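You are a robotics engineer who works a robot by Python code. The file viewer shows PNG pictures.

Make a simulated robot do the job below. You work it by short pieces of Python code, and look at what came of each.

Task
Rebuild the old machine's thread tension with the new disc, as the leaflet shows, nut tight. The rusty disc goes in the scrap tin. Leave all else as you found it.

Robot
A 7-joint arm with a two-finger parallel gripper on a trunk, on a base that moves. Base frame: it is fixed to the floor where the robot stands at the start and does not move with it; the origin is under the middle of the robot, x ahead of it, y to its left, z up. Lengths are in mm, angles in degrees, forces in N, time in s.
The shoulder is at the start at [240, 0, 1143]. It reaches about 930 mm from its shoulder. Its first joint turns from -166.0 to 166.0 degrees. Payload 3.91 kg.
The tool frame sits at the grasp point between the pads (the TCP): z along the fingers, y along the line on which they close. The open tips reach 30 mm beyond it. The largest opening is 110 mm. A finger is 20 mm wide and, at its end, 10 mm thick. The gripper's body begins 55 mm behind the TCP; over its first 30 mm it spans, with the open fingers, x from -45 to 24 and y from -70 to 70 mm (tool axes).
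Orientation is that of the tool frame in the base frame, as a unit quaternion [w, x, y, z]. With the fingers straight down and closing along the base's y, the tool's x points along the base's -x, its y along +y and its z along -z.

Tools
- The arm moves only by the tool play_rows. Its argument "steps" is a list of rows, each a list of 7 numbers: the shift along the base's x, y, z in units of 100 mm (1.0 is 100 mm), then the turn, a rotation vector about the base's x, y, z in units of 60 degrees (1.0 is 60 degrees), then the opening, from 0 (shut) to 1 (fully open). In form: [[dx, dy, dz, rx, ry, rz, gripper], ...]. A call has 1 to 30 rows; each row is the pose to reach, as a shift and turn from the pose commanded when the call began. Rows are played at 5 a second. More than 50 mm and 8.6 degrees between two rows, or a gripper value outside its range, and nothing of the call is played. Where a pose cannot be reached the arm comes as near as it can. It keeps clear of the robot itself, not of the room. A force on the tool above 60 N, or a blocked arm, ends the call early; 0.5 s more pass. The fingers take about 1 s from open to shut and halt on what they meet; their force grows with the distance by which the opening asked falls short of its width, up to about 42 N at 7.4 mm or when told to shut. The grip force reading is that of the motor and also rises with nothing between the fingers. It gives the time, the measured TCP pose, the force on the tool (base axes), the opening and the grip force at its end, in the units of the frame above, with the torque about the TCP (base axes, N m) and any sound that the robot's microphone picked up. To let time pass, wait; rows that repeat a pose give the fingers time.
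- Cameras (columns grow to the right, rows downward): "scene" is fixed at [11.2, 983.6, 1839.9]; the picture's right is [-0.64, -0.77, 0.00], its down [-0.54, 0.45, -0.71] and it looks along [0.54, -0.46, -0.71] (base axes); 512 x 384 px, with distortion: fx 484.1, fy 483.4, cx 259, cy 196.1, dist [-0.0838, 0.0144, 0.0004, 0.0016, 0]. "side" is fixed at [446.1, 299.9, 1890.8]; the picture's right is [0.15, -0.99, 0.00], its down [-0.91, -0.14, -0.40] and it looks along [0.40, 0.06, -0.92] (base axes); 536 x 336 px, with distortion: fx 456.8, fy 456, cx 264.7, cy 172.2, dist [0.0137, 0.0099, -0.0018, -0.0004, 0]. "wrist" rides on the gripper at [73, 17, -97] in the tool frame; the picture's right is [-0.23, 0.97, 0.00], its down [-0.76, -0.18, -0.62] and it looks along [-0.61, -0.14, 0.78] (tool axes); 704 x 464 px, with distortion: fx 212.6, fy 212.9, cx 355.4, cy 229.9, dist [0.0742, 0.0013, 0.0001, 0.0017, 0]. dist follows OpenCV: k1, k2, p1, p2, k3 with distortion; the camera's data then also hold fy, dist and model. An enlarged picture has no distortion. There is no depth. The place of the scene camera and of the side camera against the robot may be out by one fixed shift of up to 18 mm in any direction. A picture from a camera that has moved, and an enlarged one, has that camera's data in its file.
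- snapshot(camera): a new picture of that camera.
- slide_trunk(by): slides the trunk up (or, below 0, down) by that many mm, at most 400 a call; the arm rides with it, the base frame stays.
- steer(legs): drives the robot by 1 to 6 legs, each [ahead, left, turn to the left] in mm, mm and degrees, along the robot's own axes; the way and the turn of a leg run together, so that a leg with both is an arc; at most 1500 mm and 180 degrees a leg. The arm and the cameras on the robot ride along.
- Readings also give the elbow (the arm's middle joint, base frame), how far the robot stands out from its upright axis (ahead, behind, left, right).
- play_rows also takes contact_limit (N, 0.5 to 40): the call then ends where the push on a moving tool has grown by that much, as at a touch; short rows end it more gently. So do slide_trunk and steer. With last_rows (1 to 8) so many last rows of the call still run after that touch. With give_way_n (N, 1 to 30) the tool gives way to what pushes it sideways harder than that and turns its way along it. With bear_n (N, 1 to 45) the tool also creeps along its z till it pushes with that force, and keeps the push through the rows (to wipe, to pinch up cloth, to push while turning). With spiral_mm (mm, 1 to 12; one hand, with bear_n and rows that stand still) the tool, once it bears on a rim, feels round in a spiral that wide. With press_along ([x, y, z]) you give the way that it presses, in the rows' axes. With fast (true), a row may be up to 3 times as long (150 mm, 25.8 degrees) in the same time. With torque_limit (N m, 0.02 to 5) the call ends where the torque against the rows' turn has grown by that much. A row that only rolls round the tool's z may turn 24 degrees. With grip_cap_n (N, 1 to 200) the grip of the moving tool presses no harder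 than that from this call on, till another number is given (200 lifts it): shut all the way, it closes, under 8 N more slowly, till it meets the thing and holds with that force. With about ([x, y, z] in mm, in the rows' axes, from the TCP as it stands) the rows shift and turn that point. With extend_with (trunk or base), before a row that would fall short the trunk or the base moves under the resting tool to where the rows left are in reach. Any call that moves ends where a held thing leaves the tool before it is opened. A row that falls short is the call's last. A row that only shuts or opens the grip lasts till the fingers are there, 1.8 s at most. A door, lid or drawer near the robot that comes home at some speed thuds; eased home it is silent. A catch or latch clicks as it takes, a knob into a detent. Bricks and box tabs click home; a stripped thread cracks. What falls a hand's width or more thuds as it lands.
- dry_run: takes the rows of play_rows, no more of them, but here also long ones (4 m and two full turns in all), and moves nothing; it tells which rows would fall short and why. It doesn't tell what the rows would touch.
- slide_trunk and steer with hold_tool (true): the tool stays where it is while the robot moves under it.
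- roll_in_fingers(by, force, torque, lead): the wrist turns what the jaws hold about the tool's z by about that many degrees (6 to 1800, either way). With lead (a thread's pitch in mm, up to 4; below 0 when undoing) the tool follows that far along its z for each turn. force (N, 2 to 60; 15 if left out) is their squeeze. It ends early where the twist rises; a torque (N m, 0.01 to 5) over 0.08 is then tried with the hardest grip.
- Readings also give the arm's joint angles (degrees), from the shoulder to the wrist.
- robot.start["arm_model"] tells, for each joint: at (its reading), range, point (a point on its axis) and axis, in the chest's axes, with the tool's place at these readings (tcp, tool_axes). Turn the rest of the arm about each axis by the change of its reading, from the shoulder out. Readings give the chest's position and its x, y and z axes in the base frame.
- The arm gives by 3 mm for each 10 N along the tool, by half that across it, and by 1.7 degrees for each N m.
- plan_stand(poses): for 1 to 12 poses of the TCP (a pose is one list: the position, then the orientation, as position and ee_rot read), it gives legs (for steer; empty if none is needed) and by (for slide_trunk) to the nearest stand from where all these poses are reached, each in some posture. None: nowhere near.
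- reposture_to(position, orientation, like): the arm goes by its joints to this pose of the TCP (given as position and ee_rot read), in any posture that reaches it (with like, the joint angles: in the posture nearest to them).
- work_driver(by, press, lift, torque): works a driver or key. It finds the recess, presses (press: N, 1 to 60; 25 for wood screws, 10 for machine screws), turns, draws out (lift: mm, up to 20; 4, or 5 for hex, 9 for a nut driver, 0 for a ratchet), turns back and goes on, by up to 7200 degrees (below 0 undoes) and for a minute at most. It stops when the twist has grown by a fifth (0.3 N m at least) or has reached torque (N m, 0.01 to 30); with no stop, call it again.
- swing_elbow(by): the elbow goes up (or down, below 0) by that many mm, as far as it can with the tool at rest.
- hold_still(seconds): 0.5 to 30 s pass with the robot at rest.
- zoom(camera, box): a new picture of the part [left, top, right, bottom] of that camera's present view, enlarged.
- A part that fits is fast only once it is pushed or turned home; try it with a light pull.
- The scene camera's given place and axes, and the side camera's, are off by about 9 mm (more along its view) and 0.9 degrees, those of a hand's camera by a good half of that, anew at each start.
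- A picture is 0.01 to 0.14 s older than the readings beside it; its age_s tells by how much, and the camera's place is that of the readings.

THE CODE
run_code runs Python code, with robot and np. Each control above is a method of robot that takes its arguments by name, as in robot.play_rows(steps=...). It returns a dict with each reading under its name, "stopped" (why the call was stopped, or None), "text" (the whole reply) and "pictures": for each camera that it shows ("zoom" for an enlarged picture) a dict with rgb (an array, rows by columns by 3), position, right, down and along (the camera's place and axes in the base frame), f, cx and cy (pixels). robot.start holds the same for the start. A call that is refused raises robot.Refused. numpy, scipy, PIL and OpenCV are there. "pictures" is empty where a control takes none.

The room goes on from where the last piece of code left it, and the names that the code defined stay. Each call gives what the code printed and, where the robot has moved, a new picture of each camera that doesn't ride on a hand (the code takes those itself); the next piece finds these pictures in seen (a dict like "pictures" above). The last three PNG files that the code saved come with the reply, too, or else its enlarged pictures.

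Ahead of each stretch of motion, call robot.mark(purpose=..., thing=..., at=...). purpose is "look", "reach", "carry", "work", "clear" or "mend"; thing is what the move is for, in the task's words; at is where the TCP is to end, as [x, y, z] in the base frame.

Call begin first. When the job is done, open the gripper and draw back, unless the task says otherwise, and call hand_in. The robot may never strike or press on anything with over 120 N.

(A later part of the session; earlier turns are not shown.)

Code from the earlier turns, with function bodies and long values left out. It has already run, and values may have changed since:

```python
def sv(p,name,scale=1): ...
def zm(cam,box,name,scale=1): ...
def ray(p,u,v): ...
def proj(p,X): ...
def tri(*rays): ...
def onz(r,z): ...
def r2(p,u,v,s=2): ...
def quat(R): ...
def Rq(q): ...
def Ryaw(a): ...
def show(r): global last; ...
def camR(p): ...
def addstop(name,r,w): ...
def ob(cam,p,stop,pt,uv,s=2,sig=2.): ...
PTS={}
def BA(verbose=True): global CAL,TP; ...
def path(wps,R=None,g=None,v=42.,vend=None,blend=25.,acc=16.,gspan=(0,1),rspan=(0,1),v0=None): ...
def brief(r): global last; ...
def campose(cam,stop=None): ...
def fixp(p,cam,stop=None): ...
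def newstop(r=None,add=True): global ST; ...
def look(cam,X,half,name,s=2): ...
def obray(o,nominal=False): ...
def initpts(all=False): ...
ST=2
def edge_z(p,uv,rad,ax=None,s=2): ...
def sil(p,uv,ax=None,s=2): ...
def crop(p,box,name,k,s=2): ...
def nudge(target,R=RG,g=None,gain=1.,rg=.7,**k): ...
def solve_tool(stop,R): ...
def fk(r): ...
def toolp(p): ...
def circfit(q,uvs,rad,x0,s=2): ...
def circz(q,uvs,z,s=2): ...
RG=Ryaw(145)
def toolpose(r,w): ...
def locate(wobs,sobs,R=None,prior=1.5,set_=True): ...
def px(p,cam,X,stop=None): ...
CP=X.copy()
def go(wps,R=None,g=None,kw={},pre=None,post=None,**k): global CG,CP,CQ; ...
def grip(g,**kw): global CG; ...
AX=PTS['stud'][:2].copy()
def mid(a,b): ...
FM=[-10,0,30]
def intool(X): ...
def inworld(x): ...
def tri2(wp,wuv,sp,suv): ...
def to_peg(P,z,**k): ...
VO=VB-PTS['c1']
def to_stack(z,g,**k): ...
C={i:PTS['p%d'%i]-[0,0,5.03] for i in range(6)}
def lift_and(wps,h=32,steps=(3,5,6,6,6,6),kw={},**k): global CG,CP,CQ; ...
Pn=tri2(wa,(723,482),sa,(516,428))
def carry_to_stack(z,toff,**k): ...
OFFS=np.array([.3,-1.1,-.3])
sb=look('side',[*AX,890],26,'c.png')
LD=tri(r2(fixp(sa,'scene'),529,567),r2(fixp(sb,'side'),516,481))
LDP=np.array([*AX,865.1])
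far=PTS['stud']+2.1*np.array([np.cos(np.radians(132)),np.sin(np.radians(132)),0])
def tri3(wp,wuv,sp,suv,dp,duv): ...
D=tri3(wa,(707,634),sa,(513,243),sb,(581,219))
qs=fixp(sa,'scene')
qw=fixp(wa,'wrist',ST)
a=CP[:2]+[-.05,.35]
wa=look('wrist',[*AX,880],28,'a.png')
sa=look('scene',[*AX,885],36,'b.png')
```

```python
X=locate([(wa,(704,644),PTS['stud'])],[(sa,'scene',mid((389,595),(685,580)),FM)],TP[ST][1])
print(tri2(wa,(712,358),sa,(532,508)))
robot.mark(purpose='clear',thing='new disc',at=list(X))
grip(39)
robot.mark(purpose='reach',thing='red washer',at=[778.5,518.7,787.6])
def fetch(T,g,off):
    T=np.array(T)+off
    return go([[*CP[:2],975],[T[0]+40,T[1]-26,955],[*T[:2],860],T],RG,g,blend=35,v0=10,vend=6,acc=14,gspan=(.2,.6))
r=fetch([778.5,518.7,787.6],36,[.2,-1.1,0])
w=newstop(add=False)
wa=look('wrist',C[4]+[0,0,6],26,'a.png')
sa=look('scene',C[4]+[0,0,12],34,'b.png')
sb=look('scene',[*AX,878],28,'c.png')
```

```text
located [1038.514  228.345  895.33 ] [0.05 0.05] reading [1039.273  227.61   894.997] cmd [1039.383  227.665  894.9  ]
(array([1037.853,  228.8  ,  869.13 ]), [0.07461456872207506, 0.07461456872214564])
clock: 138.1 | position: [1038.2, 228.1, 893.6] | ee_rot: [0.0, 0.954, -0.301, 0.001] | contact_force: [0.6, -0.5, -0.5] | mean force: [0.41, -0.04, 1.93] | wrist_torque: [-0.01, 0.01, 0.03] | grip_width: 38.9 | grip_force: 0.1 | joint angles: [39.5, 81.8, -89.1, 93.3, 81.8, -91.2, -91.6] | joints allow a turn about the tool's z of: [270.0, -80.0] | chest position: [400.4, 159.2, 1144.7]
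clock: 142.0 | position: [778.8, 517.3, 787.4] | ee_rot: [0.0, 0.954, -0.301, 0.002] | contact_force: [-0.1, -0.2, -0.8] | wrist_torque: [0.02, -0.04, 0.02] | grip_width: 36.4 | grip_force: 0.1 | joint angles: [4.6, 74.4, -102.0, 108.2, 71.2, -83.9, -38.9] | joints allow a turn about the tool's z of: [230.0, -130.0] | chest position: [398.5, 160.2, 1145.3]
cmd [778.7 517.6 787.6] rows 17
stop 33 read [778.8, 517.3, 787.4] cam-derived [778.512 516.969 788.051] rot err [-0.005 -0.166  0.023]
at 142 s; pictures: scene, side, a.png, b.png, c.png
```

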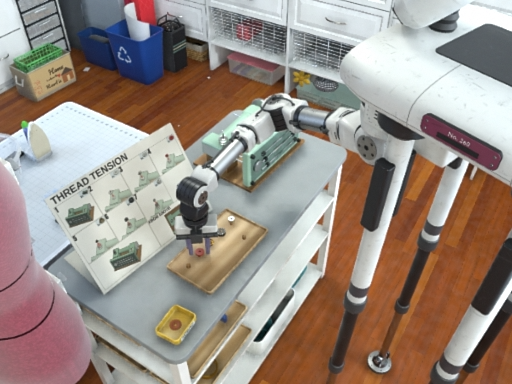

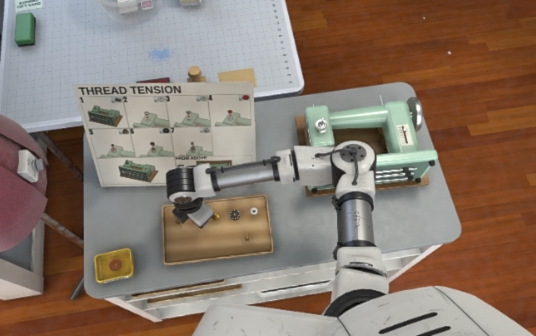

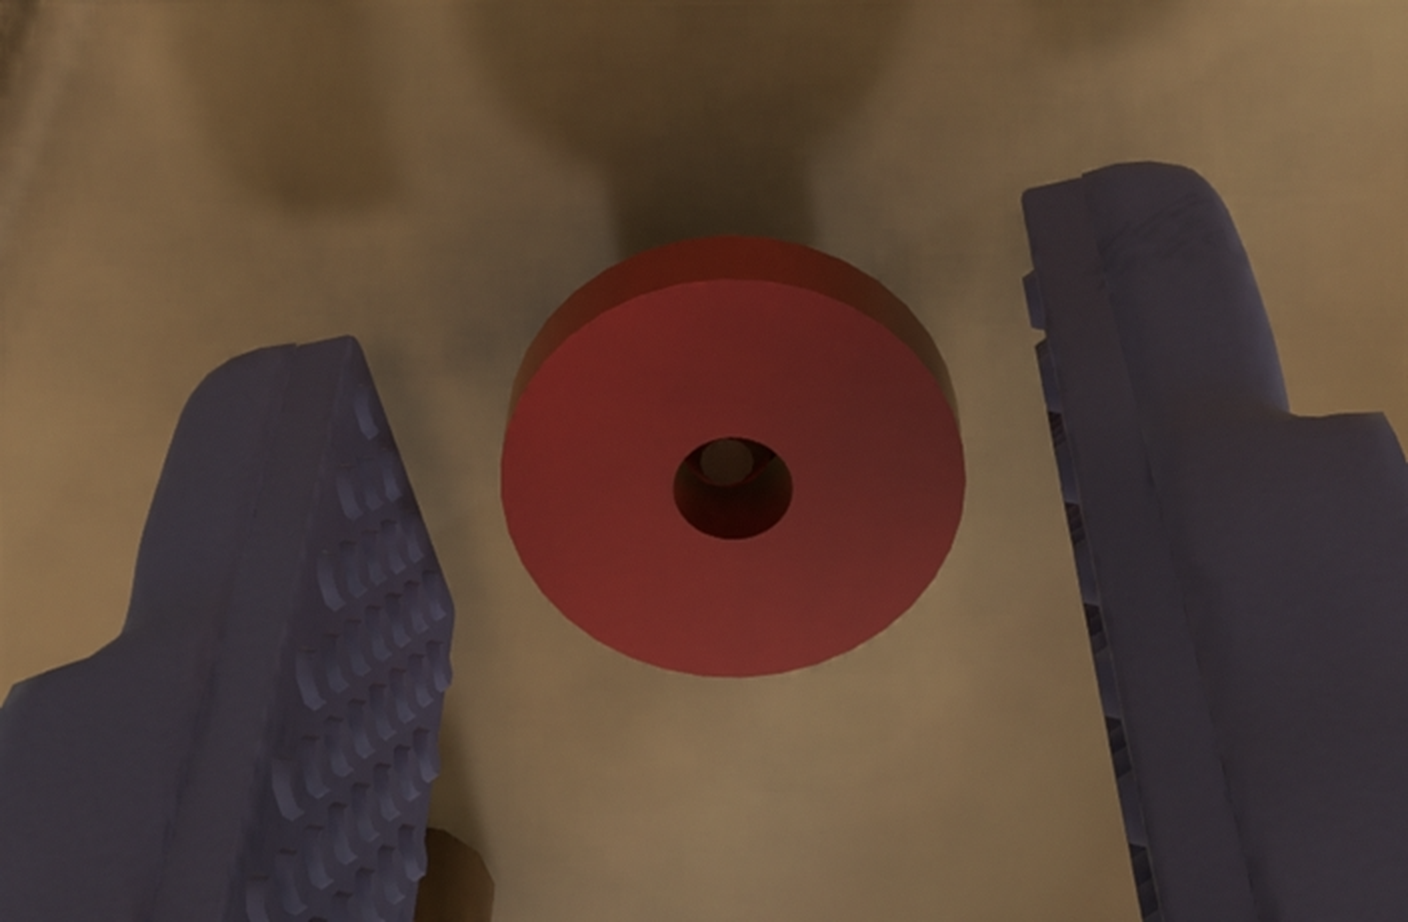

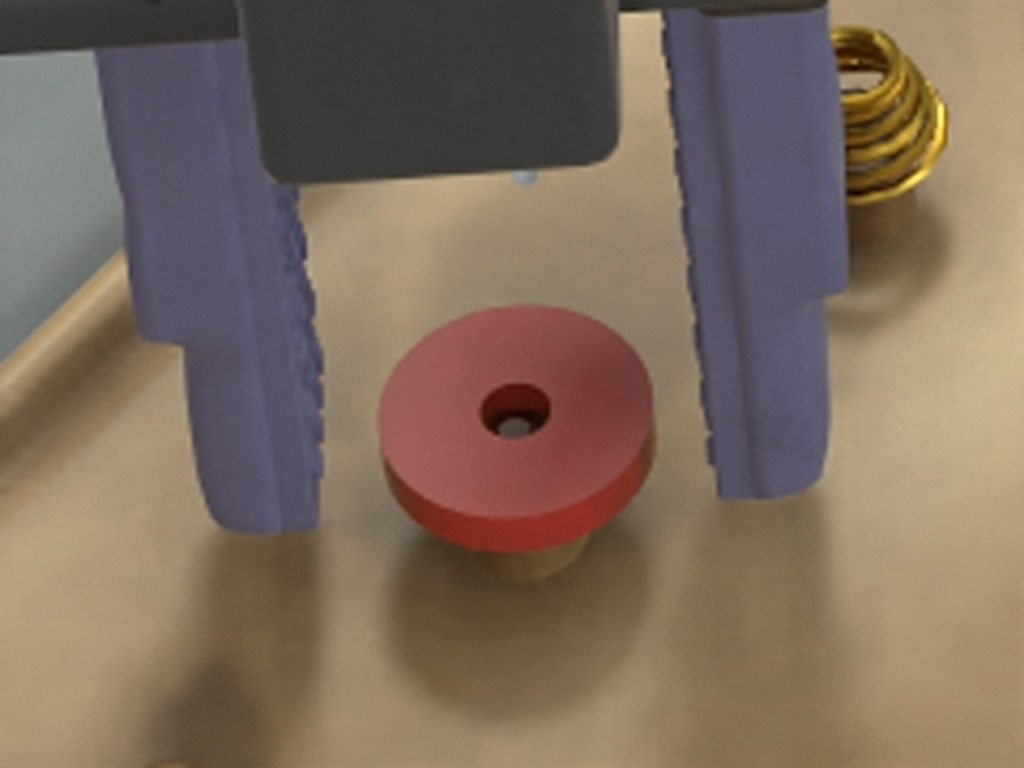

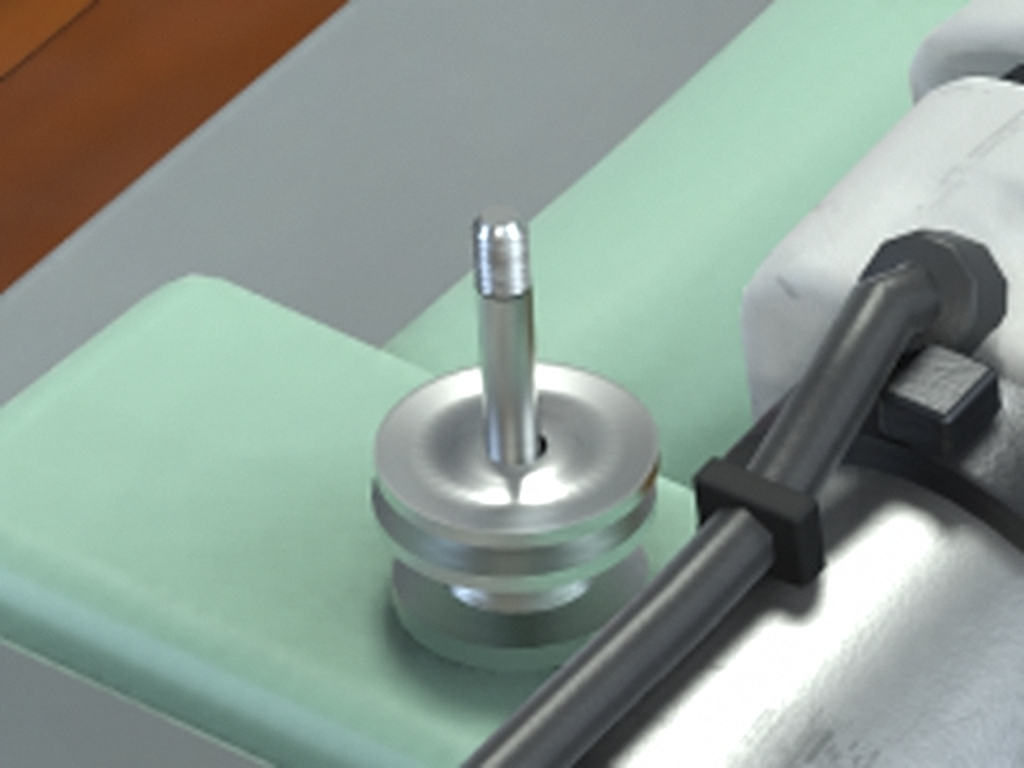

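```python
X=locate([(wa,(726,462),Pn[0])],[(sa,'scene',mid((319,528),(720,500)),FM)],TP[ST][1])
D=tri2(wa,(733,489),sa,(515,411));t=intool(D[0]);print(D,t)
assert abs(t[0])<1 and abs(t[1])<.5 and 24.5<t[2]<26.6
grip(0,grip_cap_n=14)
assert 24<last['grip_width']<27
robot.mark(purpose='carry',thing='red washer',at=[*AX,903])
OFFS=np.array([.3,-.65,-.5])
r=carry_to_stack(899.5+3+8+t[2],(t[0],0))
w=newstop(add=False)
wa=look('wrist',[*AX,888],28,'a.png')
sa=look('scene',[*AX,890],36,'b.png')
sb=look('side',[*AX,892],26,'c.png')
```

```text
located [779.854 517.821 787.154] [0.04 0.04] reading [778.581 517.476 787.481] cmd [778.7 517.6 787.6]
(array([778.493, 518.673, 762.232]), [0.09667685061593816, 0.09667685061601597]) [-1.664  0.122 24.918]
Traceback (most recent call last):
  File "code61", line 3, in <module>
    assert abs(t[0])<1 and abs(t[1])<.5 and 24.5<t[2]<26.6
           ^^^^^^^^^^^^^^^^^^^^^^^^^^^^^^^^^^^^^^^^^^^^^^^
AssertionError
at 142 s; pictures: none, as the robot has not moved
```

```python
grip(0,grip_cap_n=14)
assert 24<last['grip_width']<27
robot.mark(purpose='carry',thing='red washer',at=[*AX,903])
OFFS=np.array([.3,-.65,-.5])
r=carry_to_stack(899.5+3.5+8+t[2],(t[0],0))
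w=newstop(add=False)
wa=look('wrist',[*AX,888],28,'a.png')
sa=look('scene',[*AX,890],36,'b.png')
sb=look('side',[*AX,892],26,'c.png')
```

```text
clock: 143.5 | position: [778.8, 517.4, 787.3] | ee_rot: [0.0, 0.954, -0.301, 0.002] | contact_force: [-0.1, 0.2, -0.7] | mean force: [-0.1, 0.1, 0.06] | wrist_torque: [0.01, 0.02, -0.03] | grip_width: 25.1 | grip_force: 11.6 | joint angles: [4.6, 74.4, -102.0, 108.2, 71.2, -83.9, -38.9] | joints allow a turn about the tool's z of: [230.0, -130.0] | chest position: [398.5, 160.2, 1145.3]
clock: 147.5 | position: [1039.2, 226.9, 933.7] | ee_rot: [0.0, 0.954, -0.301, 0.002] | contact_force: [1.0, -0.3, 0.1] | wrist_torque: [0.03, -0.03, 0.01] | grip_width: 25.1 | grip_force: 11.7 | joint angles: [39.5, 84.8, -85.8, 93.7, 85.0, -94.4, -91.2] | joints allow a turn about the tool's z of: [270.0, -80.0] | chest position: [398.9, 159.0, 1144.5]
cmd [1040.222  227.212  935.418] rows 18
stop 34 read [1039.2, 226.9, 933.7] cam-derived [1038.57   227.305  935.199] rot err [ 0.037 -0.158 -0.052]
at 148 s; pictures: scene, side, a.png, b.png, c.png
```

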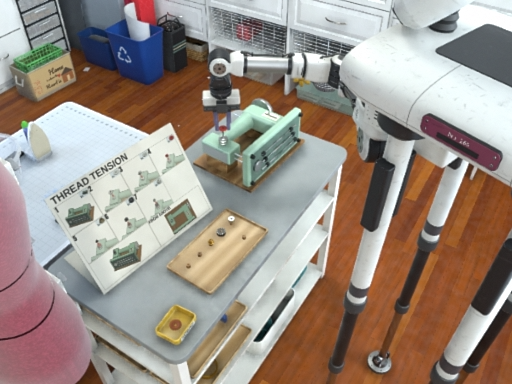

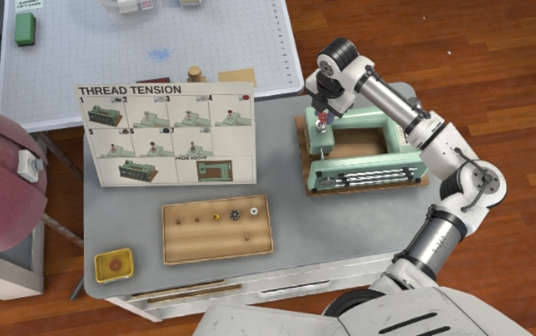

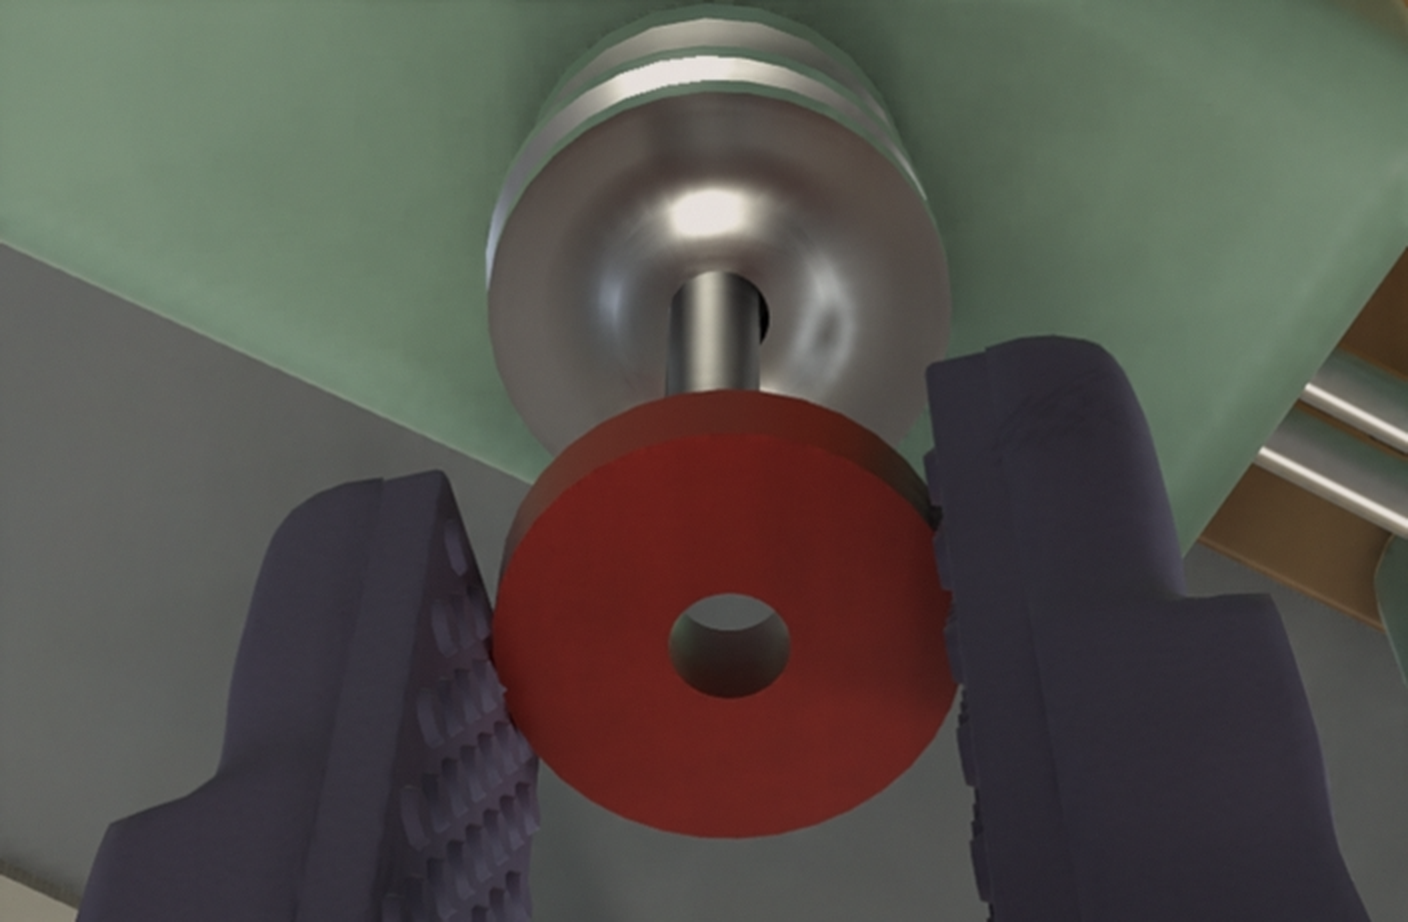

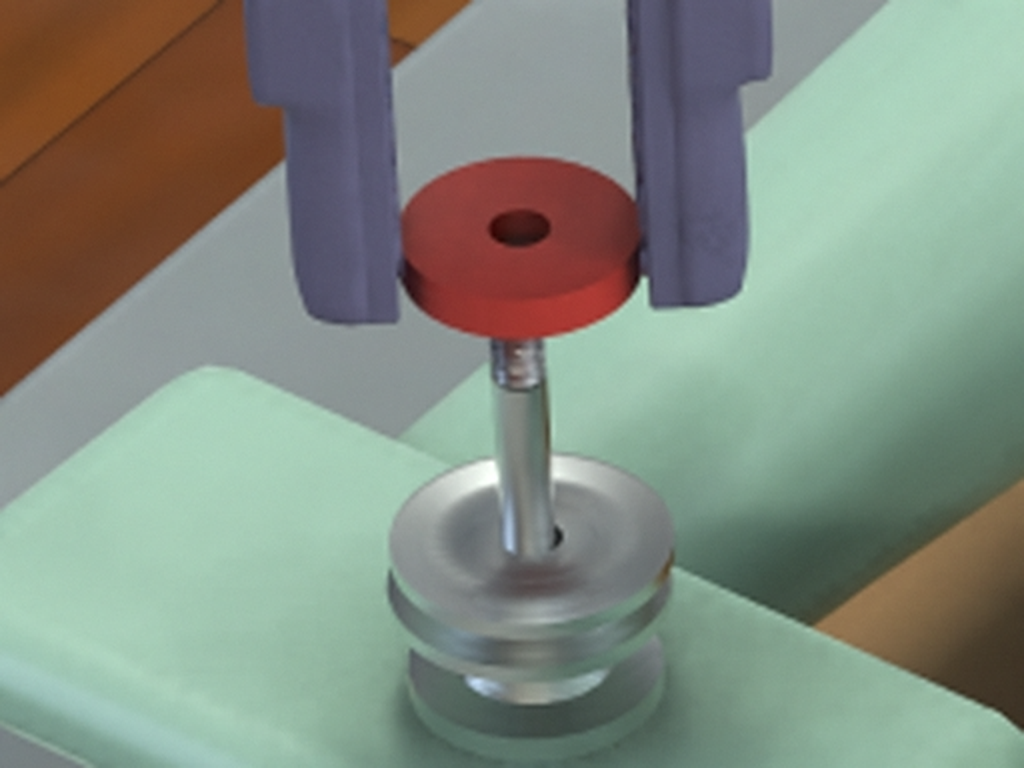

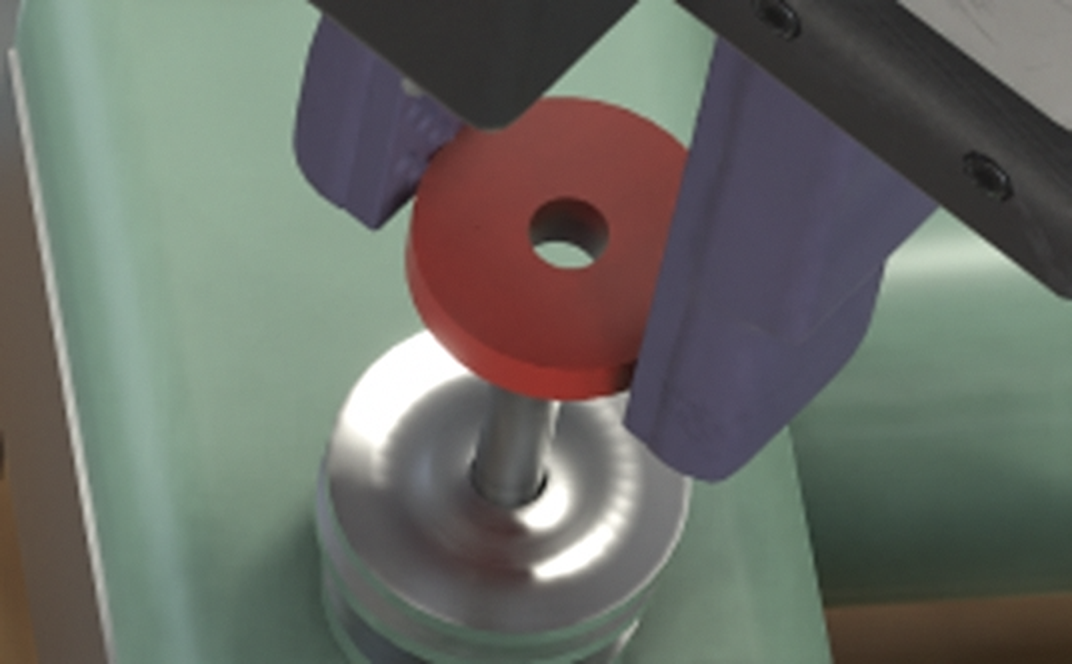

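```python
ND=tri(r2(fixp(sa,'scene'),532,538),r2(fixp(sb,'side'),509,473));print(ND)
NDP=np.array([1038.1,228.7,869.0])
X=locate([(wa,(719,317),NDP)],[(sa,'scene',mid((399,322),(651,309)),FM),(sb,'side',mid((375,231),(623,427)),FM)],TP[ST][1])
D=tri3(wa,(729,646),sa,(520,228),sb,(569,233));print(D,intool(D[0]),PTS['stud']-D[0])
```

```text
(array([1038.2  ,  228.438,  868.818]), [0.016248475261723922, 0.016248475261629765])
located [1038.761  227.291  935.031] [0.06 0.05 0.1 ] reading [1038.952  226.676  934.577] cmd [1040.222  227.212  935.418]
(array([1037.536,  228.235,  910.167]), [0.07057373090471283, 0.11223468104413267, 0.1405536955519586]) [-1.592 -0.016 24.861] [  1.023   0.582 -10.653]
at 148 s; pictures: none, as the robot has not moved
```

```python
a=CP[:2]+[1.0,.6]
r=go([[*a,CP[2]-1],[*a,CP[2]-33.0]],None,0,v=4,acc=.7,v0=1.6,vend=1.5,blend=.5,kw=dict(contact_limit=5))
w=newstop(add=False)
wa=look('wrist',[*AX,882],26,'a.png')
sa=look('scene',[*AX,882],30,'b.png')
```

```text
clock: 150.3 | position: [1039.5, 227.3, 902.4] | ee_rot: [0.0, 0.954, -0.301, 0.001] | contact_force: [-2.2, 0.2, 0.2] | wrist_torque: [-0.11, 0.08, -0.01] | grip_width: 25.1 | grip_force: 11.8 | joint angles: [39.2, 82.1, -87.9, 92.9, 82.2, -92.5, -91.8] | joints allow a turn about the tool's z of: [270.0, -80.0] | chest position: [398.7, 158.9, 1144.6]
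cmd [1041.222  227.812  902.418] rows 12
stop 35 read [1039.5, 227.3, 902.4] cam-derived [1039.557  227.704  903.044] rot err [-0.044 -0.014  0.02 ]
at 150 s; pictures: scene, side, a.png, b.png
```

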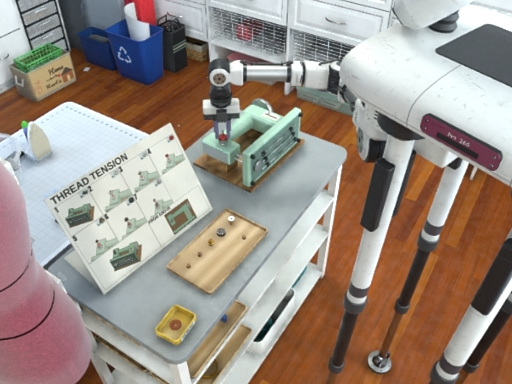

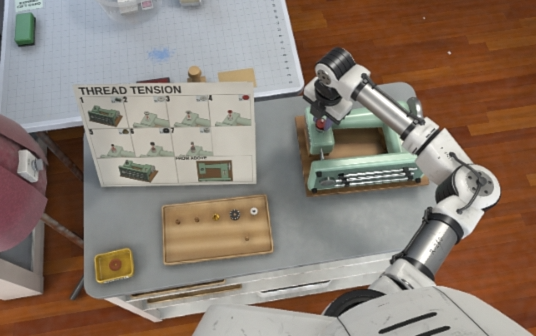

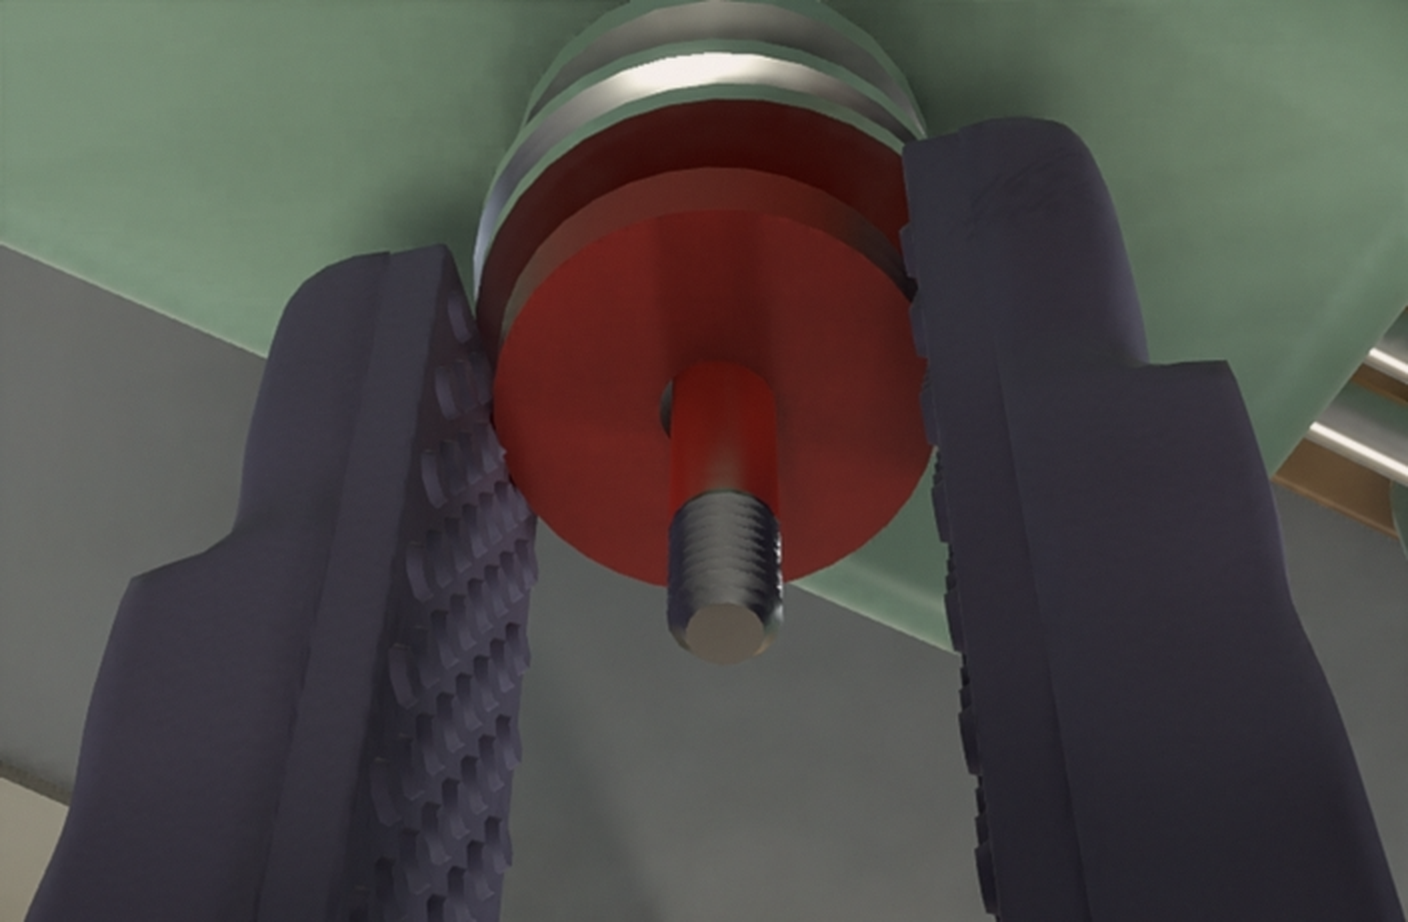

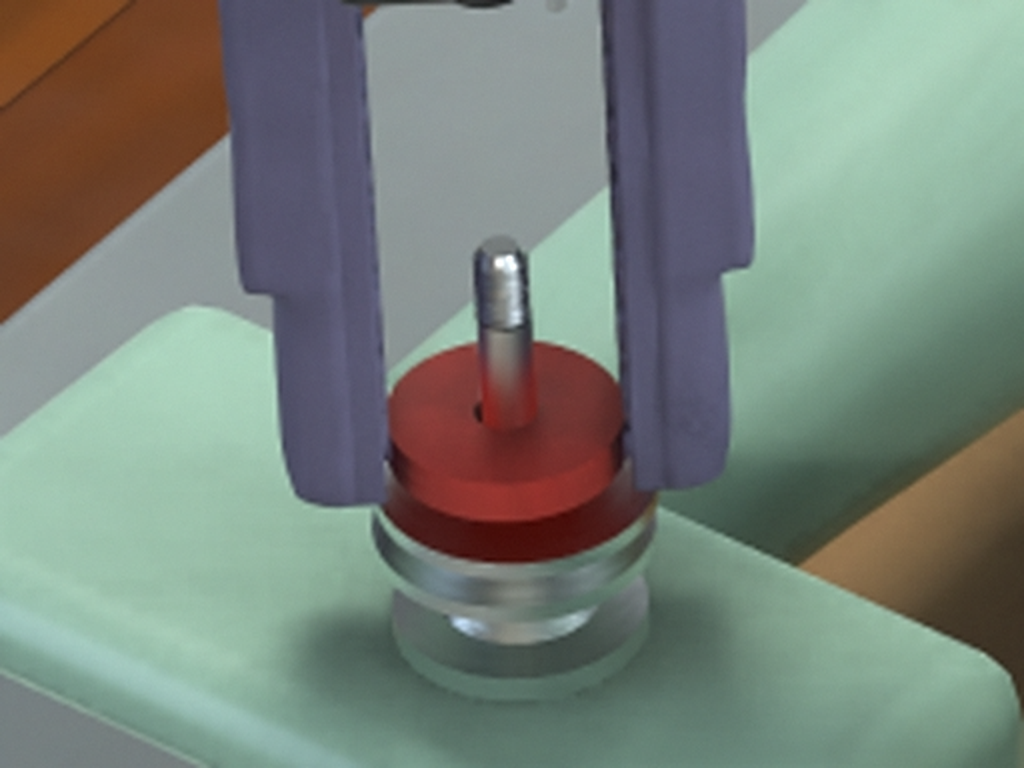

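```python
X=locate([(wa,(725,633),PTS['stud'])],[(sa,'scene',mid((384,503),(637,491)),FM)],TP[ST][1])
robot.mark(purpose='clear',thing='red washer',at=list(X))
grip(34)
robot.mark(purpose='reach',thing='tension spring',at=[791.7,470,784.3])
r=fetch([791.7,470.0,784.3],29,[0,-.8,0])
w=newstop(add=False)
wa=look('wrist',C[3]+[0,0,3],26,'a.png')
sa=look('scene',C[3]+[0,0,12],34,'b.png')
sb=look('scene',[*AX,880],30,'c.png')
```

```text
located [1039.984  228.316  902.725] [0.03 0.03] reading [1039.799  227.425  902.62 ] cmd [1041.222  227.812  902.418]
clock: 151.0 | position: [1042.7, 229.2, 902.3] | ee_rot: [0.0, 0.954, -0.301, 0.001] | contact_force: [-0.5, 0.5, -0.1] | mean force: [-1.51, -0.96, 0.31] | wrist_torque: [0.01, -0.01, 0.0] | grip_width: 34.1 | grip_force: 0.1 | joint angles: [39.1, 82.1, -87.9, 92.7, 82.3, -92.5, -91.8] | joints allow a turn about the tool's z of: [270.0, -80.0] | chest position: [399.1, 159.1, 1144.5]
clock: 154.6 | position: [790.7, 468.9, 781.5] | ee_rot: [0.0, 0.953, -0.301, 0.001] | contact_force: [-0.2, 0.0, 0.2] | wrist_torque: [0.02, -0.03, 0.0] | grip_width: 28.3 | grip_force: 0.0 | joint angles: [13.2, 73.5, -104.0, 113.6, 69.2, -84.3, -41.5] | joints allow a turn about the tool's z of: [230.0, -130.0] | chest position: [399.0, 159.0, 1144.9]
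cmd [791.7 469.2 784.3] rows 16
stop 36 read [790.7, 468.9, 781.5] cam-derived [789.114 469.158 781.752] rot err [-0.01  -0.043 -0.09 ]
at 155 s; pictures: scene, side, a.png, b.png, c.png
```

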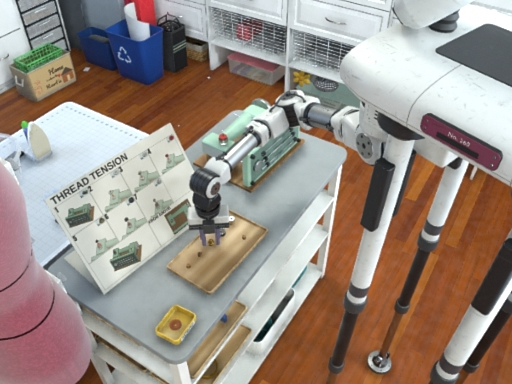

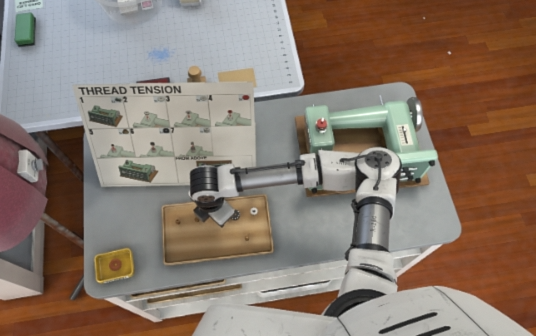

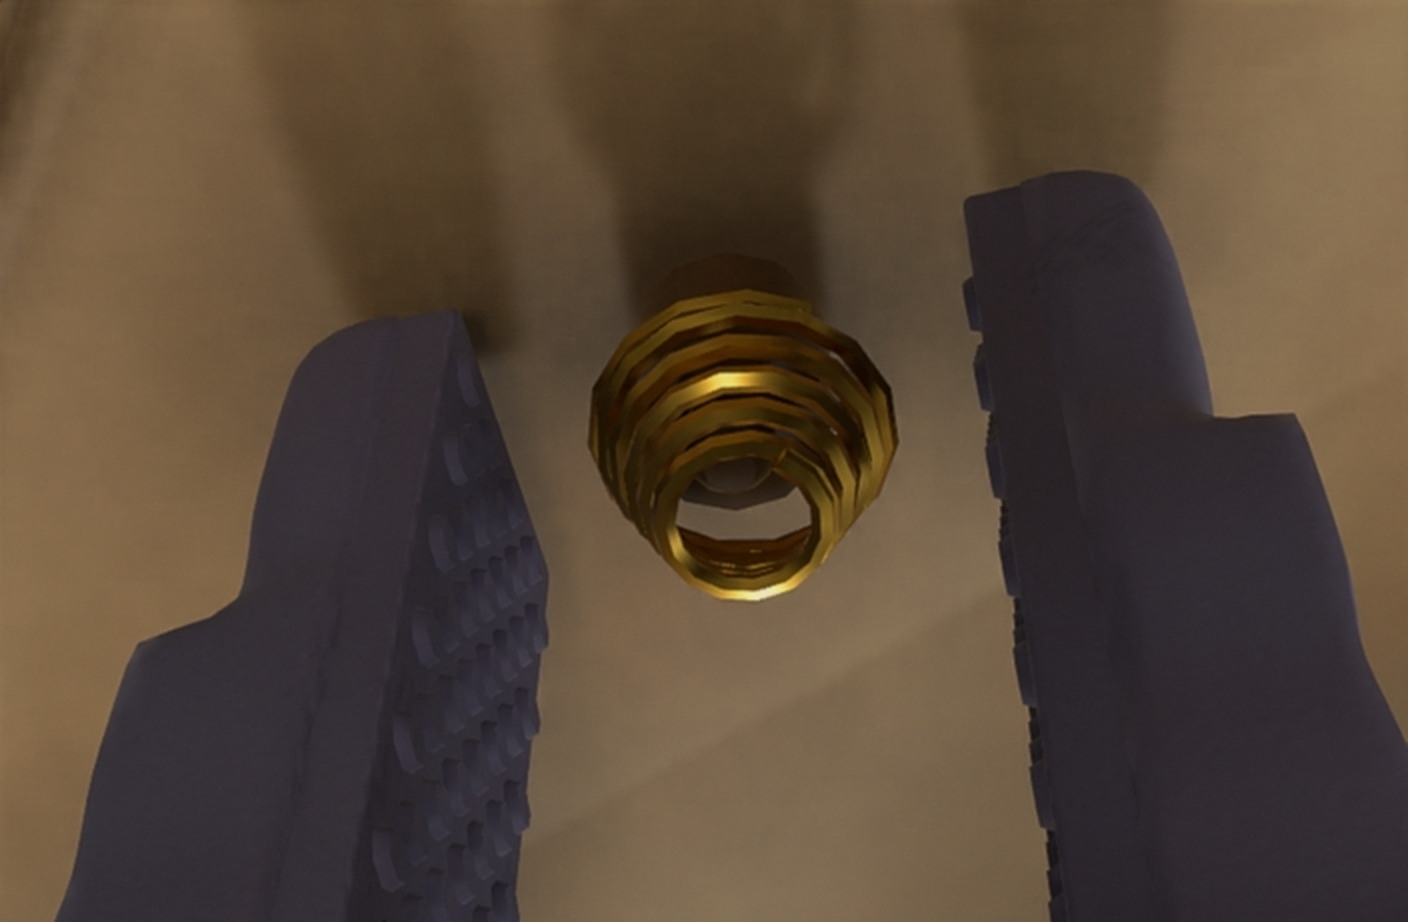

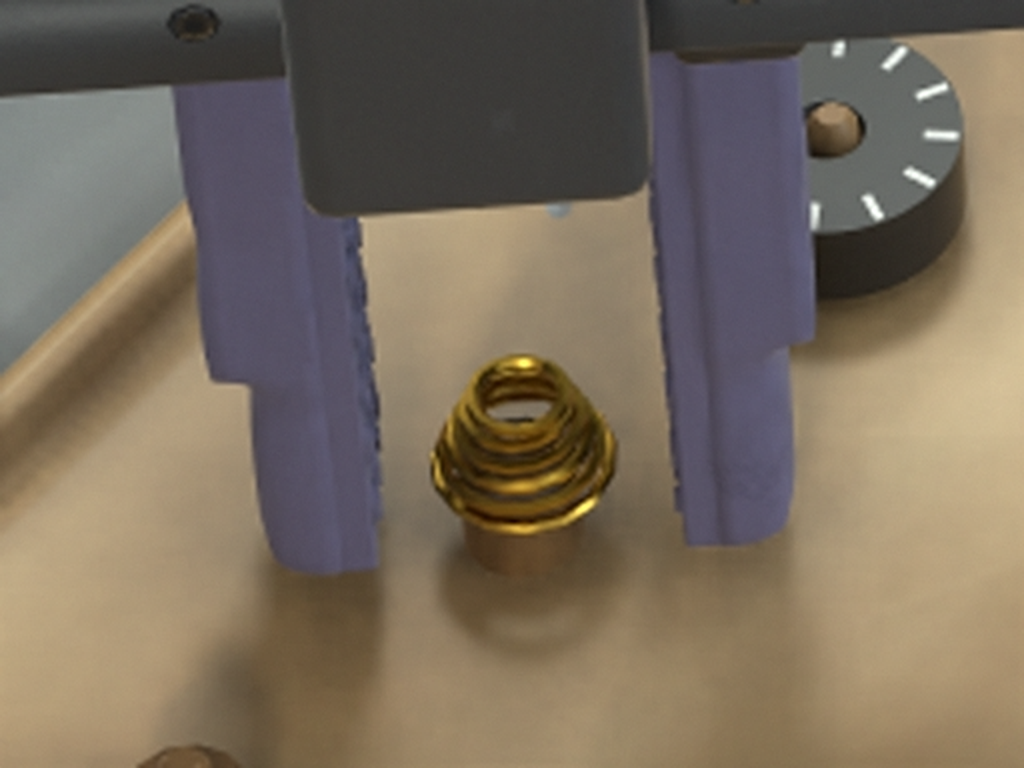

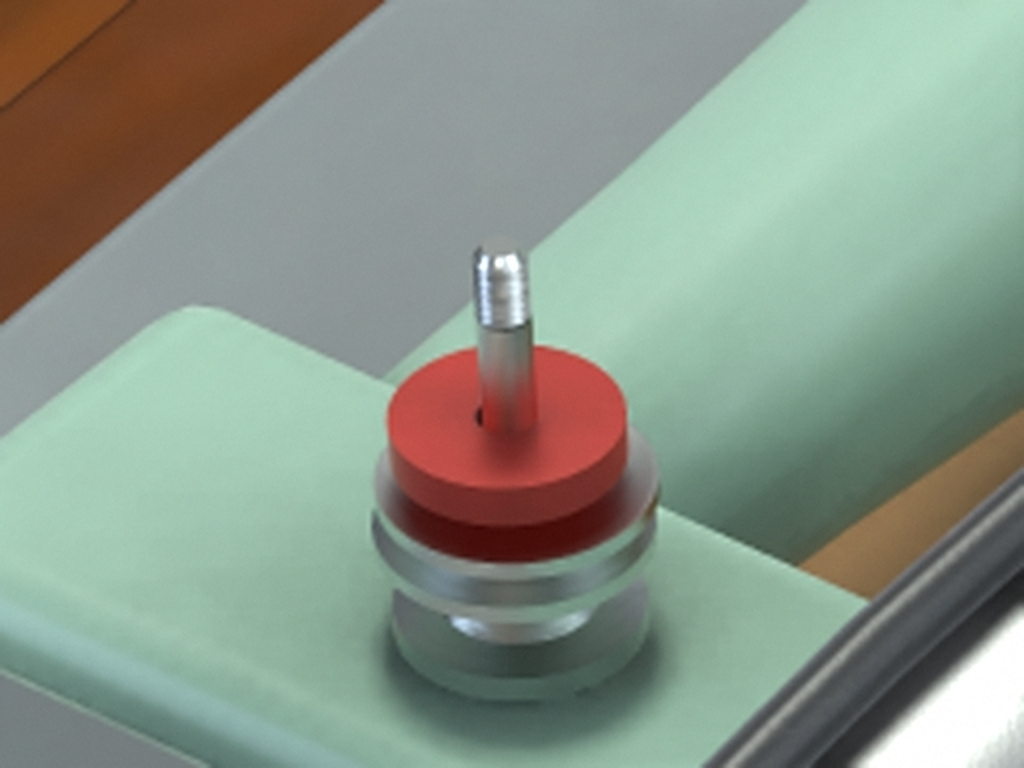

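```python
X=locate([(wa,(728,251),C[3]+VO)],[(sa,'scene',mid((378,569),(689,548)),FM)],TP[ST][1])
D=tri2(wa,(744,521),sa,(521,393));t=intool(D[0]);print(D,t)
```

```text
located [790.52  469.999 782.211] [0.08 0.08] reading [789.963 468.737 781.569] cmd [791.7 469.2 784.3]
(array([790.574, 470.042, 765.023]), [0.008903828476555032, 0.008903828476505511]) [ 0.007 -0.061 17.188]
at 155 s; pictures: none, as the robot has not moved
```

```python
grip(0,grip_cap_n=9)
w=newstop(add=False)
wa=look('wrist',C[3]+[0,0,3],26,'a.png')
sa=look('scene',C[3]+[0,0,12],34,'b.png')
```

```text
clock: 155.8 | position: [790.4, 470.4, 781.2] | ee_rot: [0.0, 0.953, -0.301, 0.001] | contact_force: [-0.2, 0.2, -0.2] | mean force: [-0.22, 0.05, -0.12] | wrist_torque: [0.0, 0.01, -0.01] | grip_width: 18.0 | grip_force: 9.8 | joint angles: [13.1, 73.5, -103.9, 113.4, 69.2, -84.3, -41.6] | joints allow a turn about the tool's z of: [230.0, -130.0] | chest position: [399.0, 159.1, 1144.9]
stop 37 read [790.4, 470.4, 781.2] cam-derived [791.291 468.889 781.882] rot err [ 0.028 -0.052 -0.051]
at 156 s; pictures: scene, side, a.png, b.png
```

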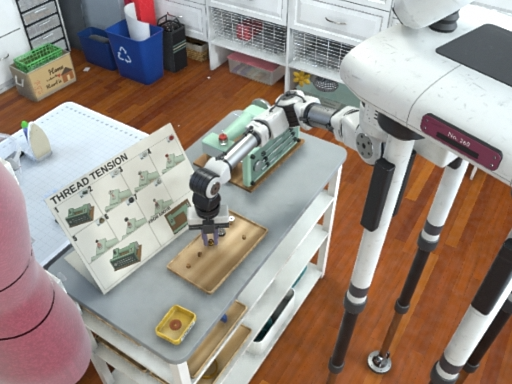

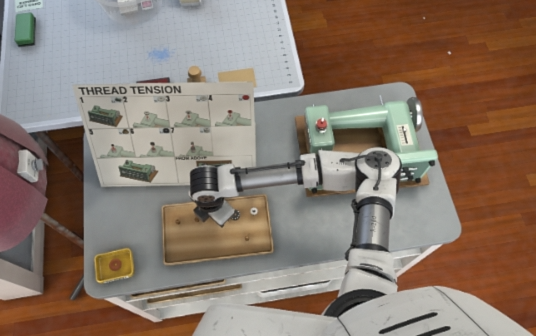

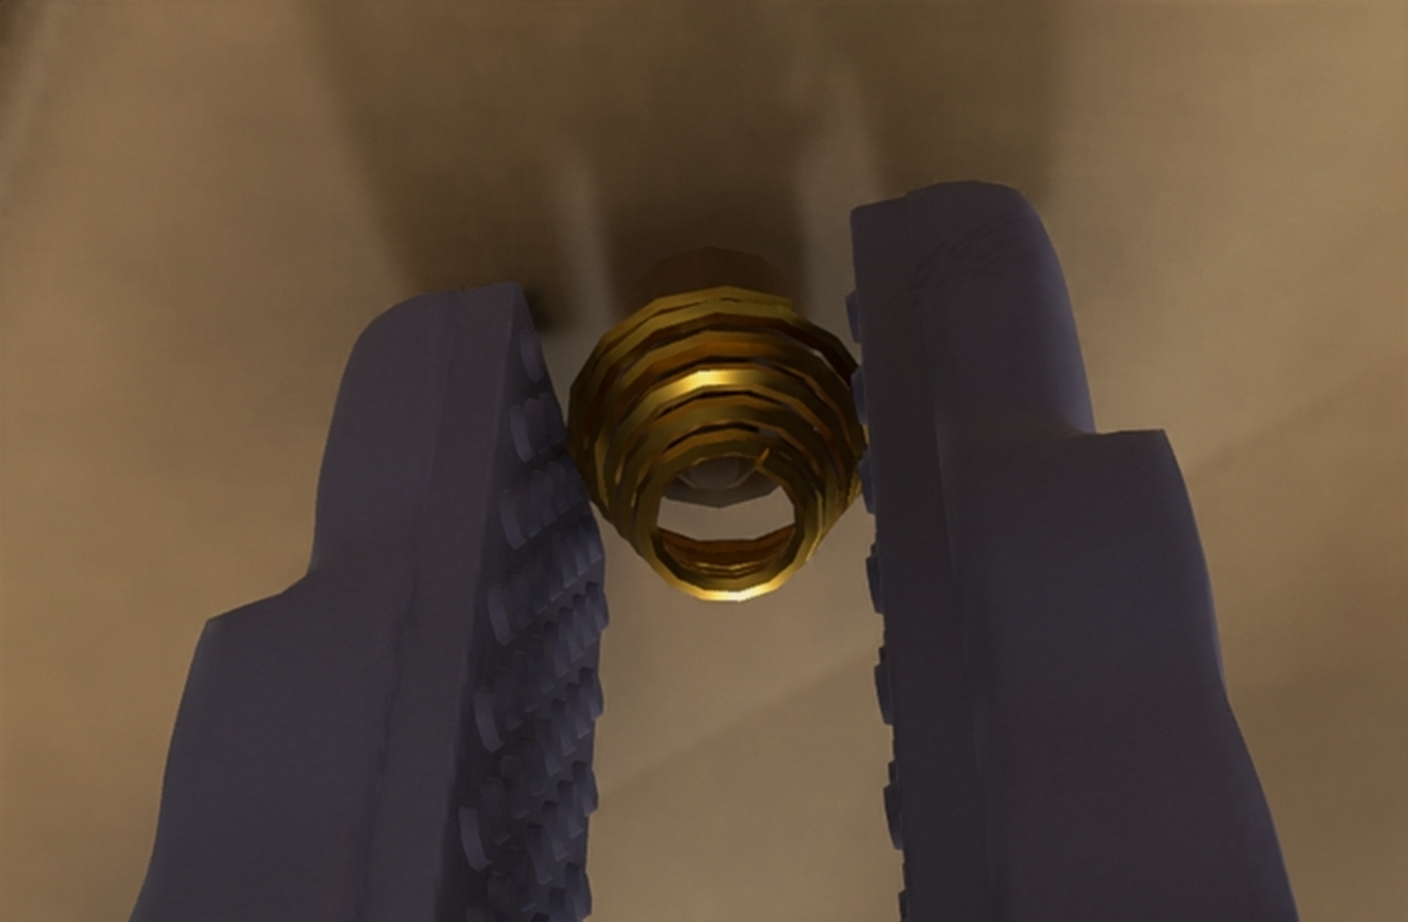

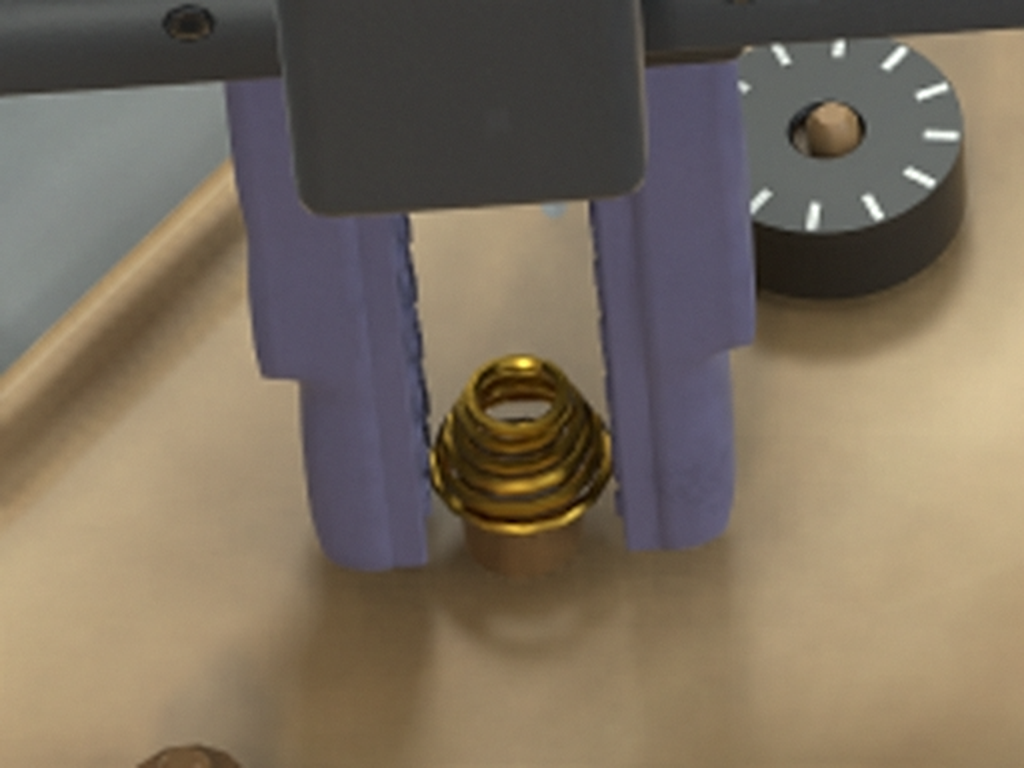

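```python
robot.mark(purpose='carry',thing='tension spring',at=[*AX,908.5])
OFFS=np.array([.8,-.4,.3])
r=carry_to_stack(899.5+4+28,(0,0))
w=newstop(add=False)
wa=look('wrist',[*AX,890],26,'a.png')
sa=look('scene',[*AX,890],36,'b.png')
sb=look('side',[*AX,892],26,'c.png')
```

```text
clock: 159.6 | position: [1037.9, 227.7, 932.1] | ee_rot: [0.0, 0.953, -0.301, 0.001] | contact_force: [-0.3, 0.3, 0.5] | wrist_torque: [-0.01, -0.01, 0.05] | grip_width: 17.9 | grip_force: 9.4 | joint angles: [39.4, 84.3, -85.7, 93.7, 84.6, -94.7, -91.2] | joints allow a turn about the tool's z of: [270.0, -80.0] | chest position: [400.0, 159.1, 1144.0]
cmd [1039.359  228.417  931.8  ] rows 17
stop 38 read [1037.9, 227.7, 932.1] cam-derived [1039.228  227.136  931.684] rot err [-0.009 -0.008 -0.063]
at 160 s; pictures: scene, side, a.png, b.png, c.png
```

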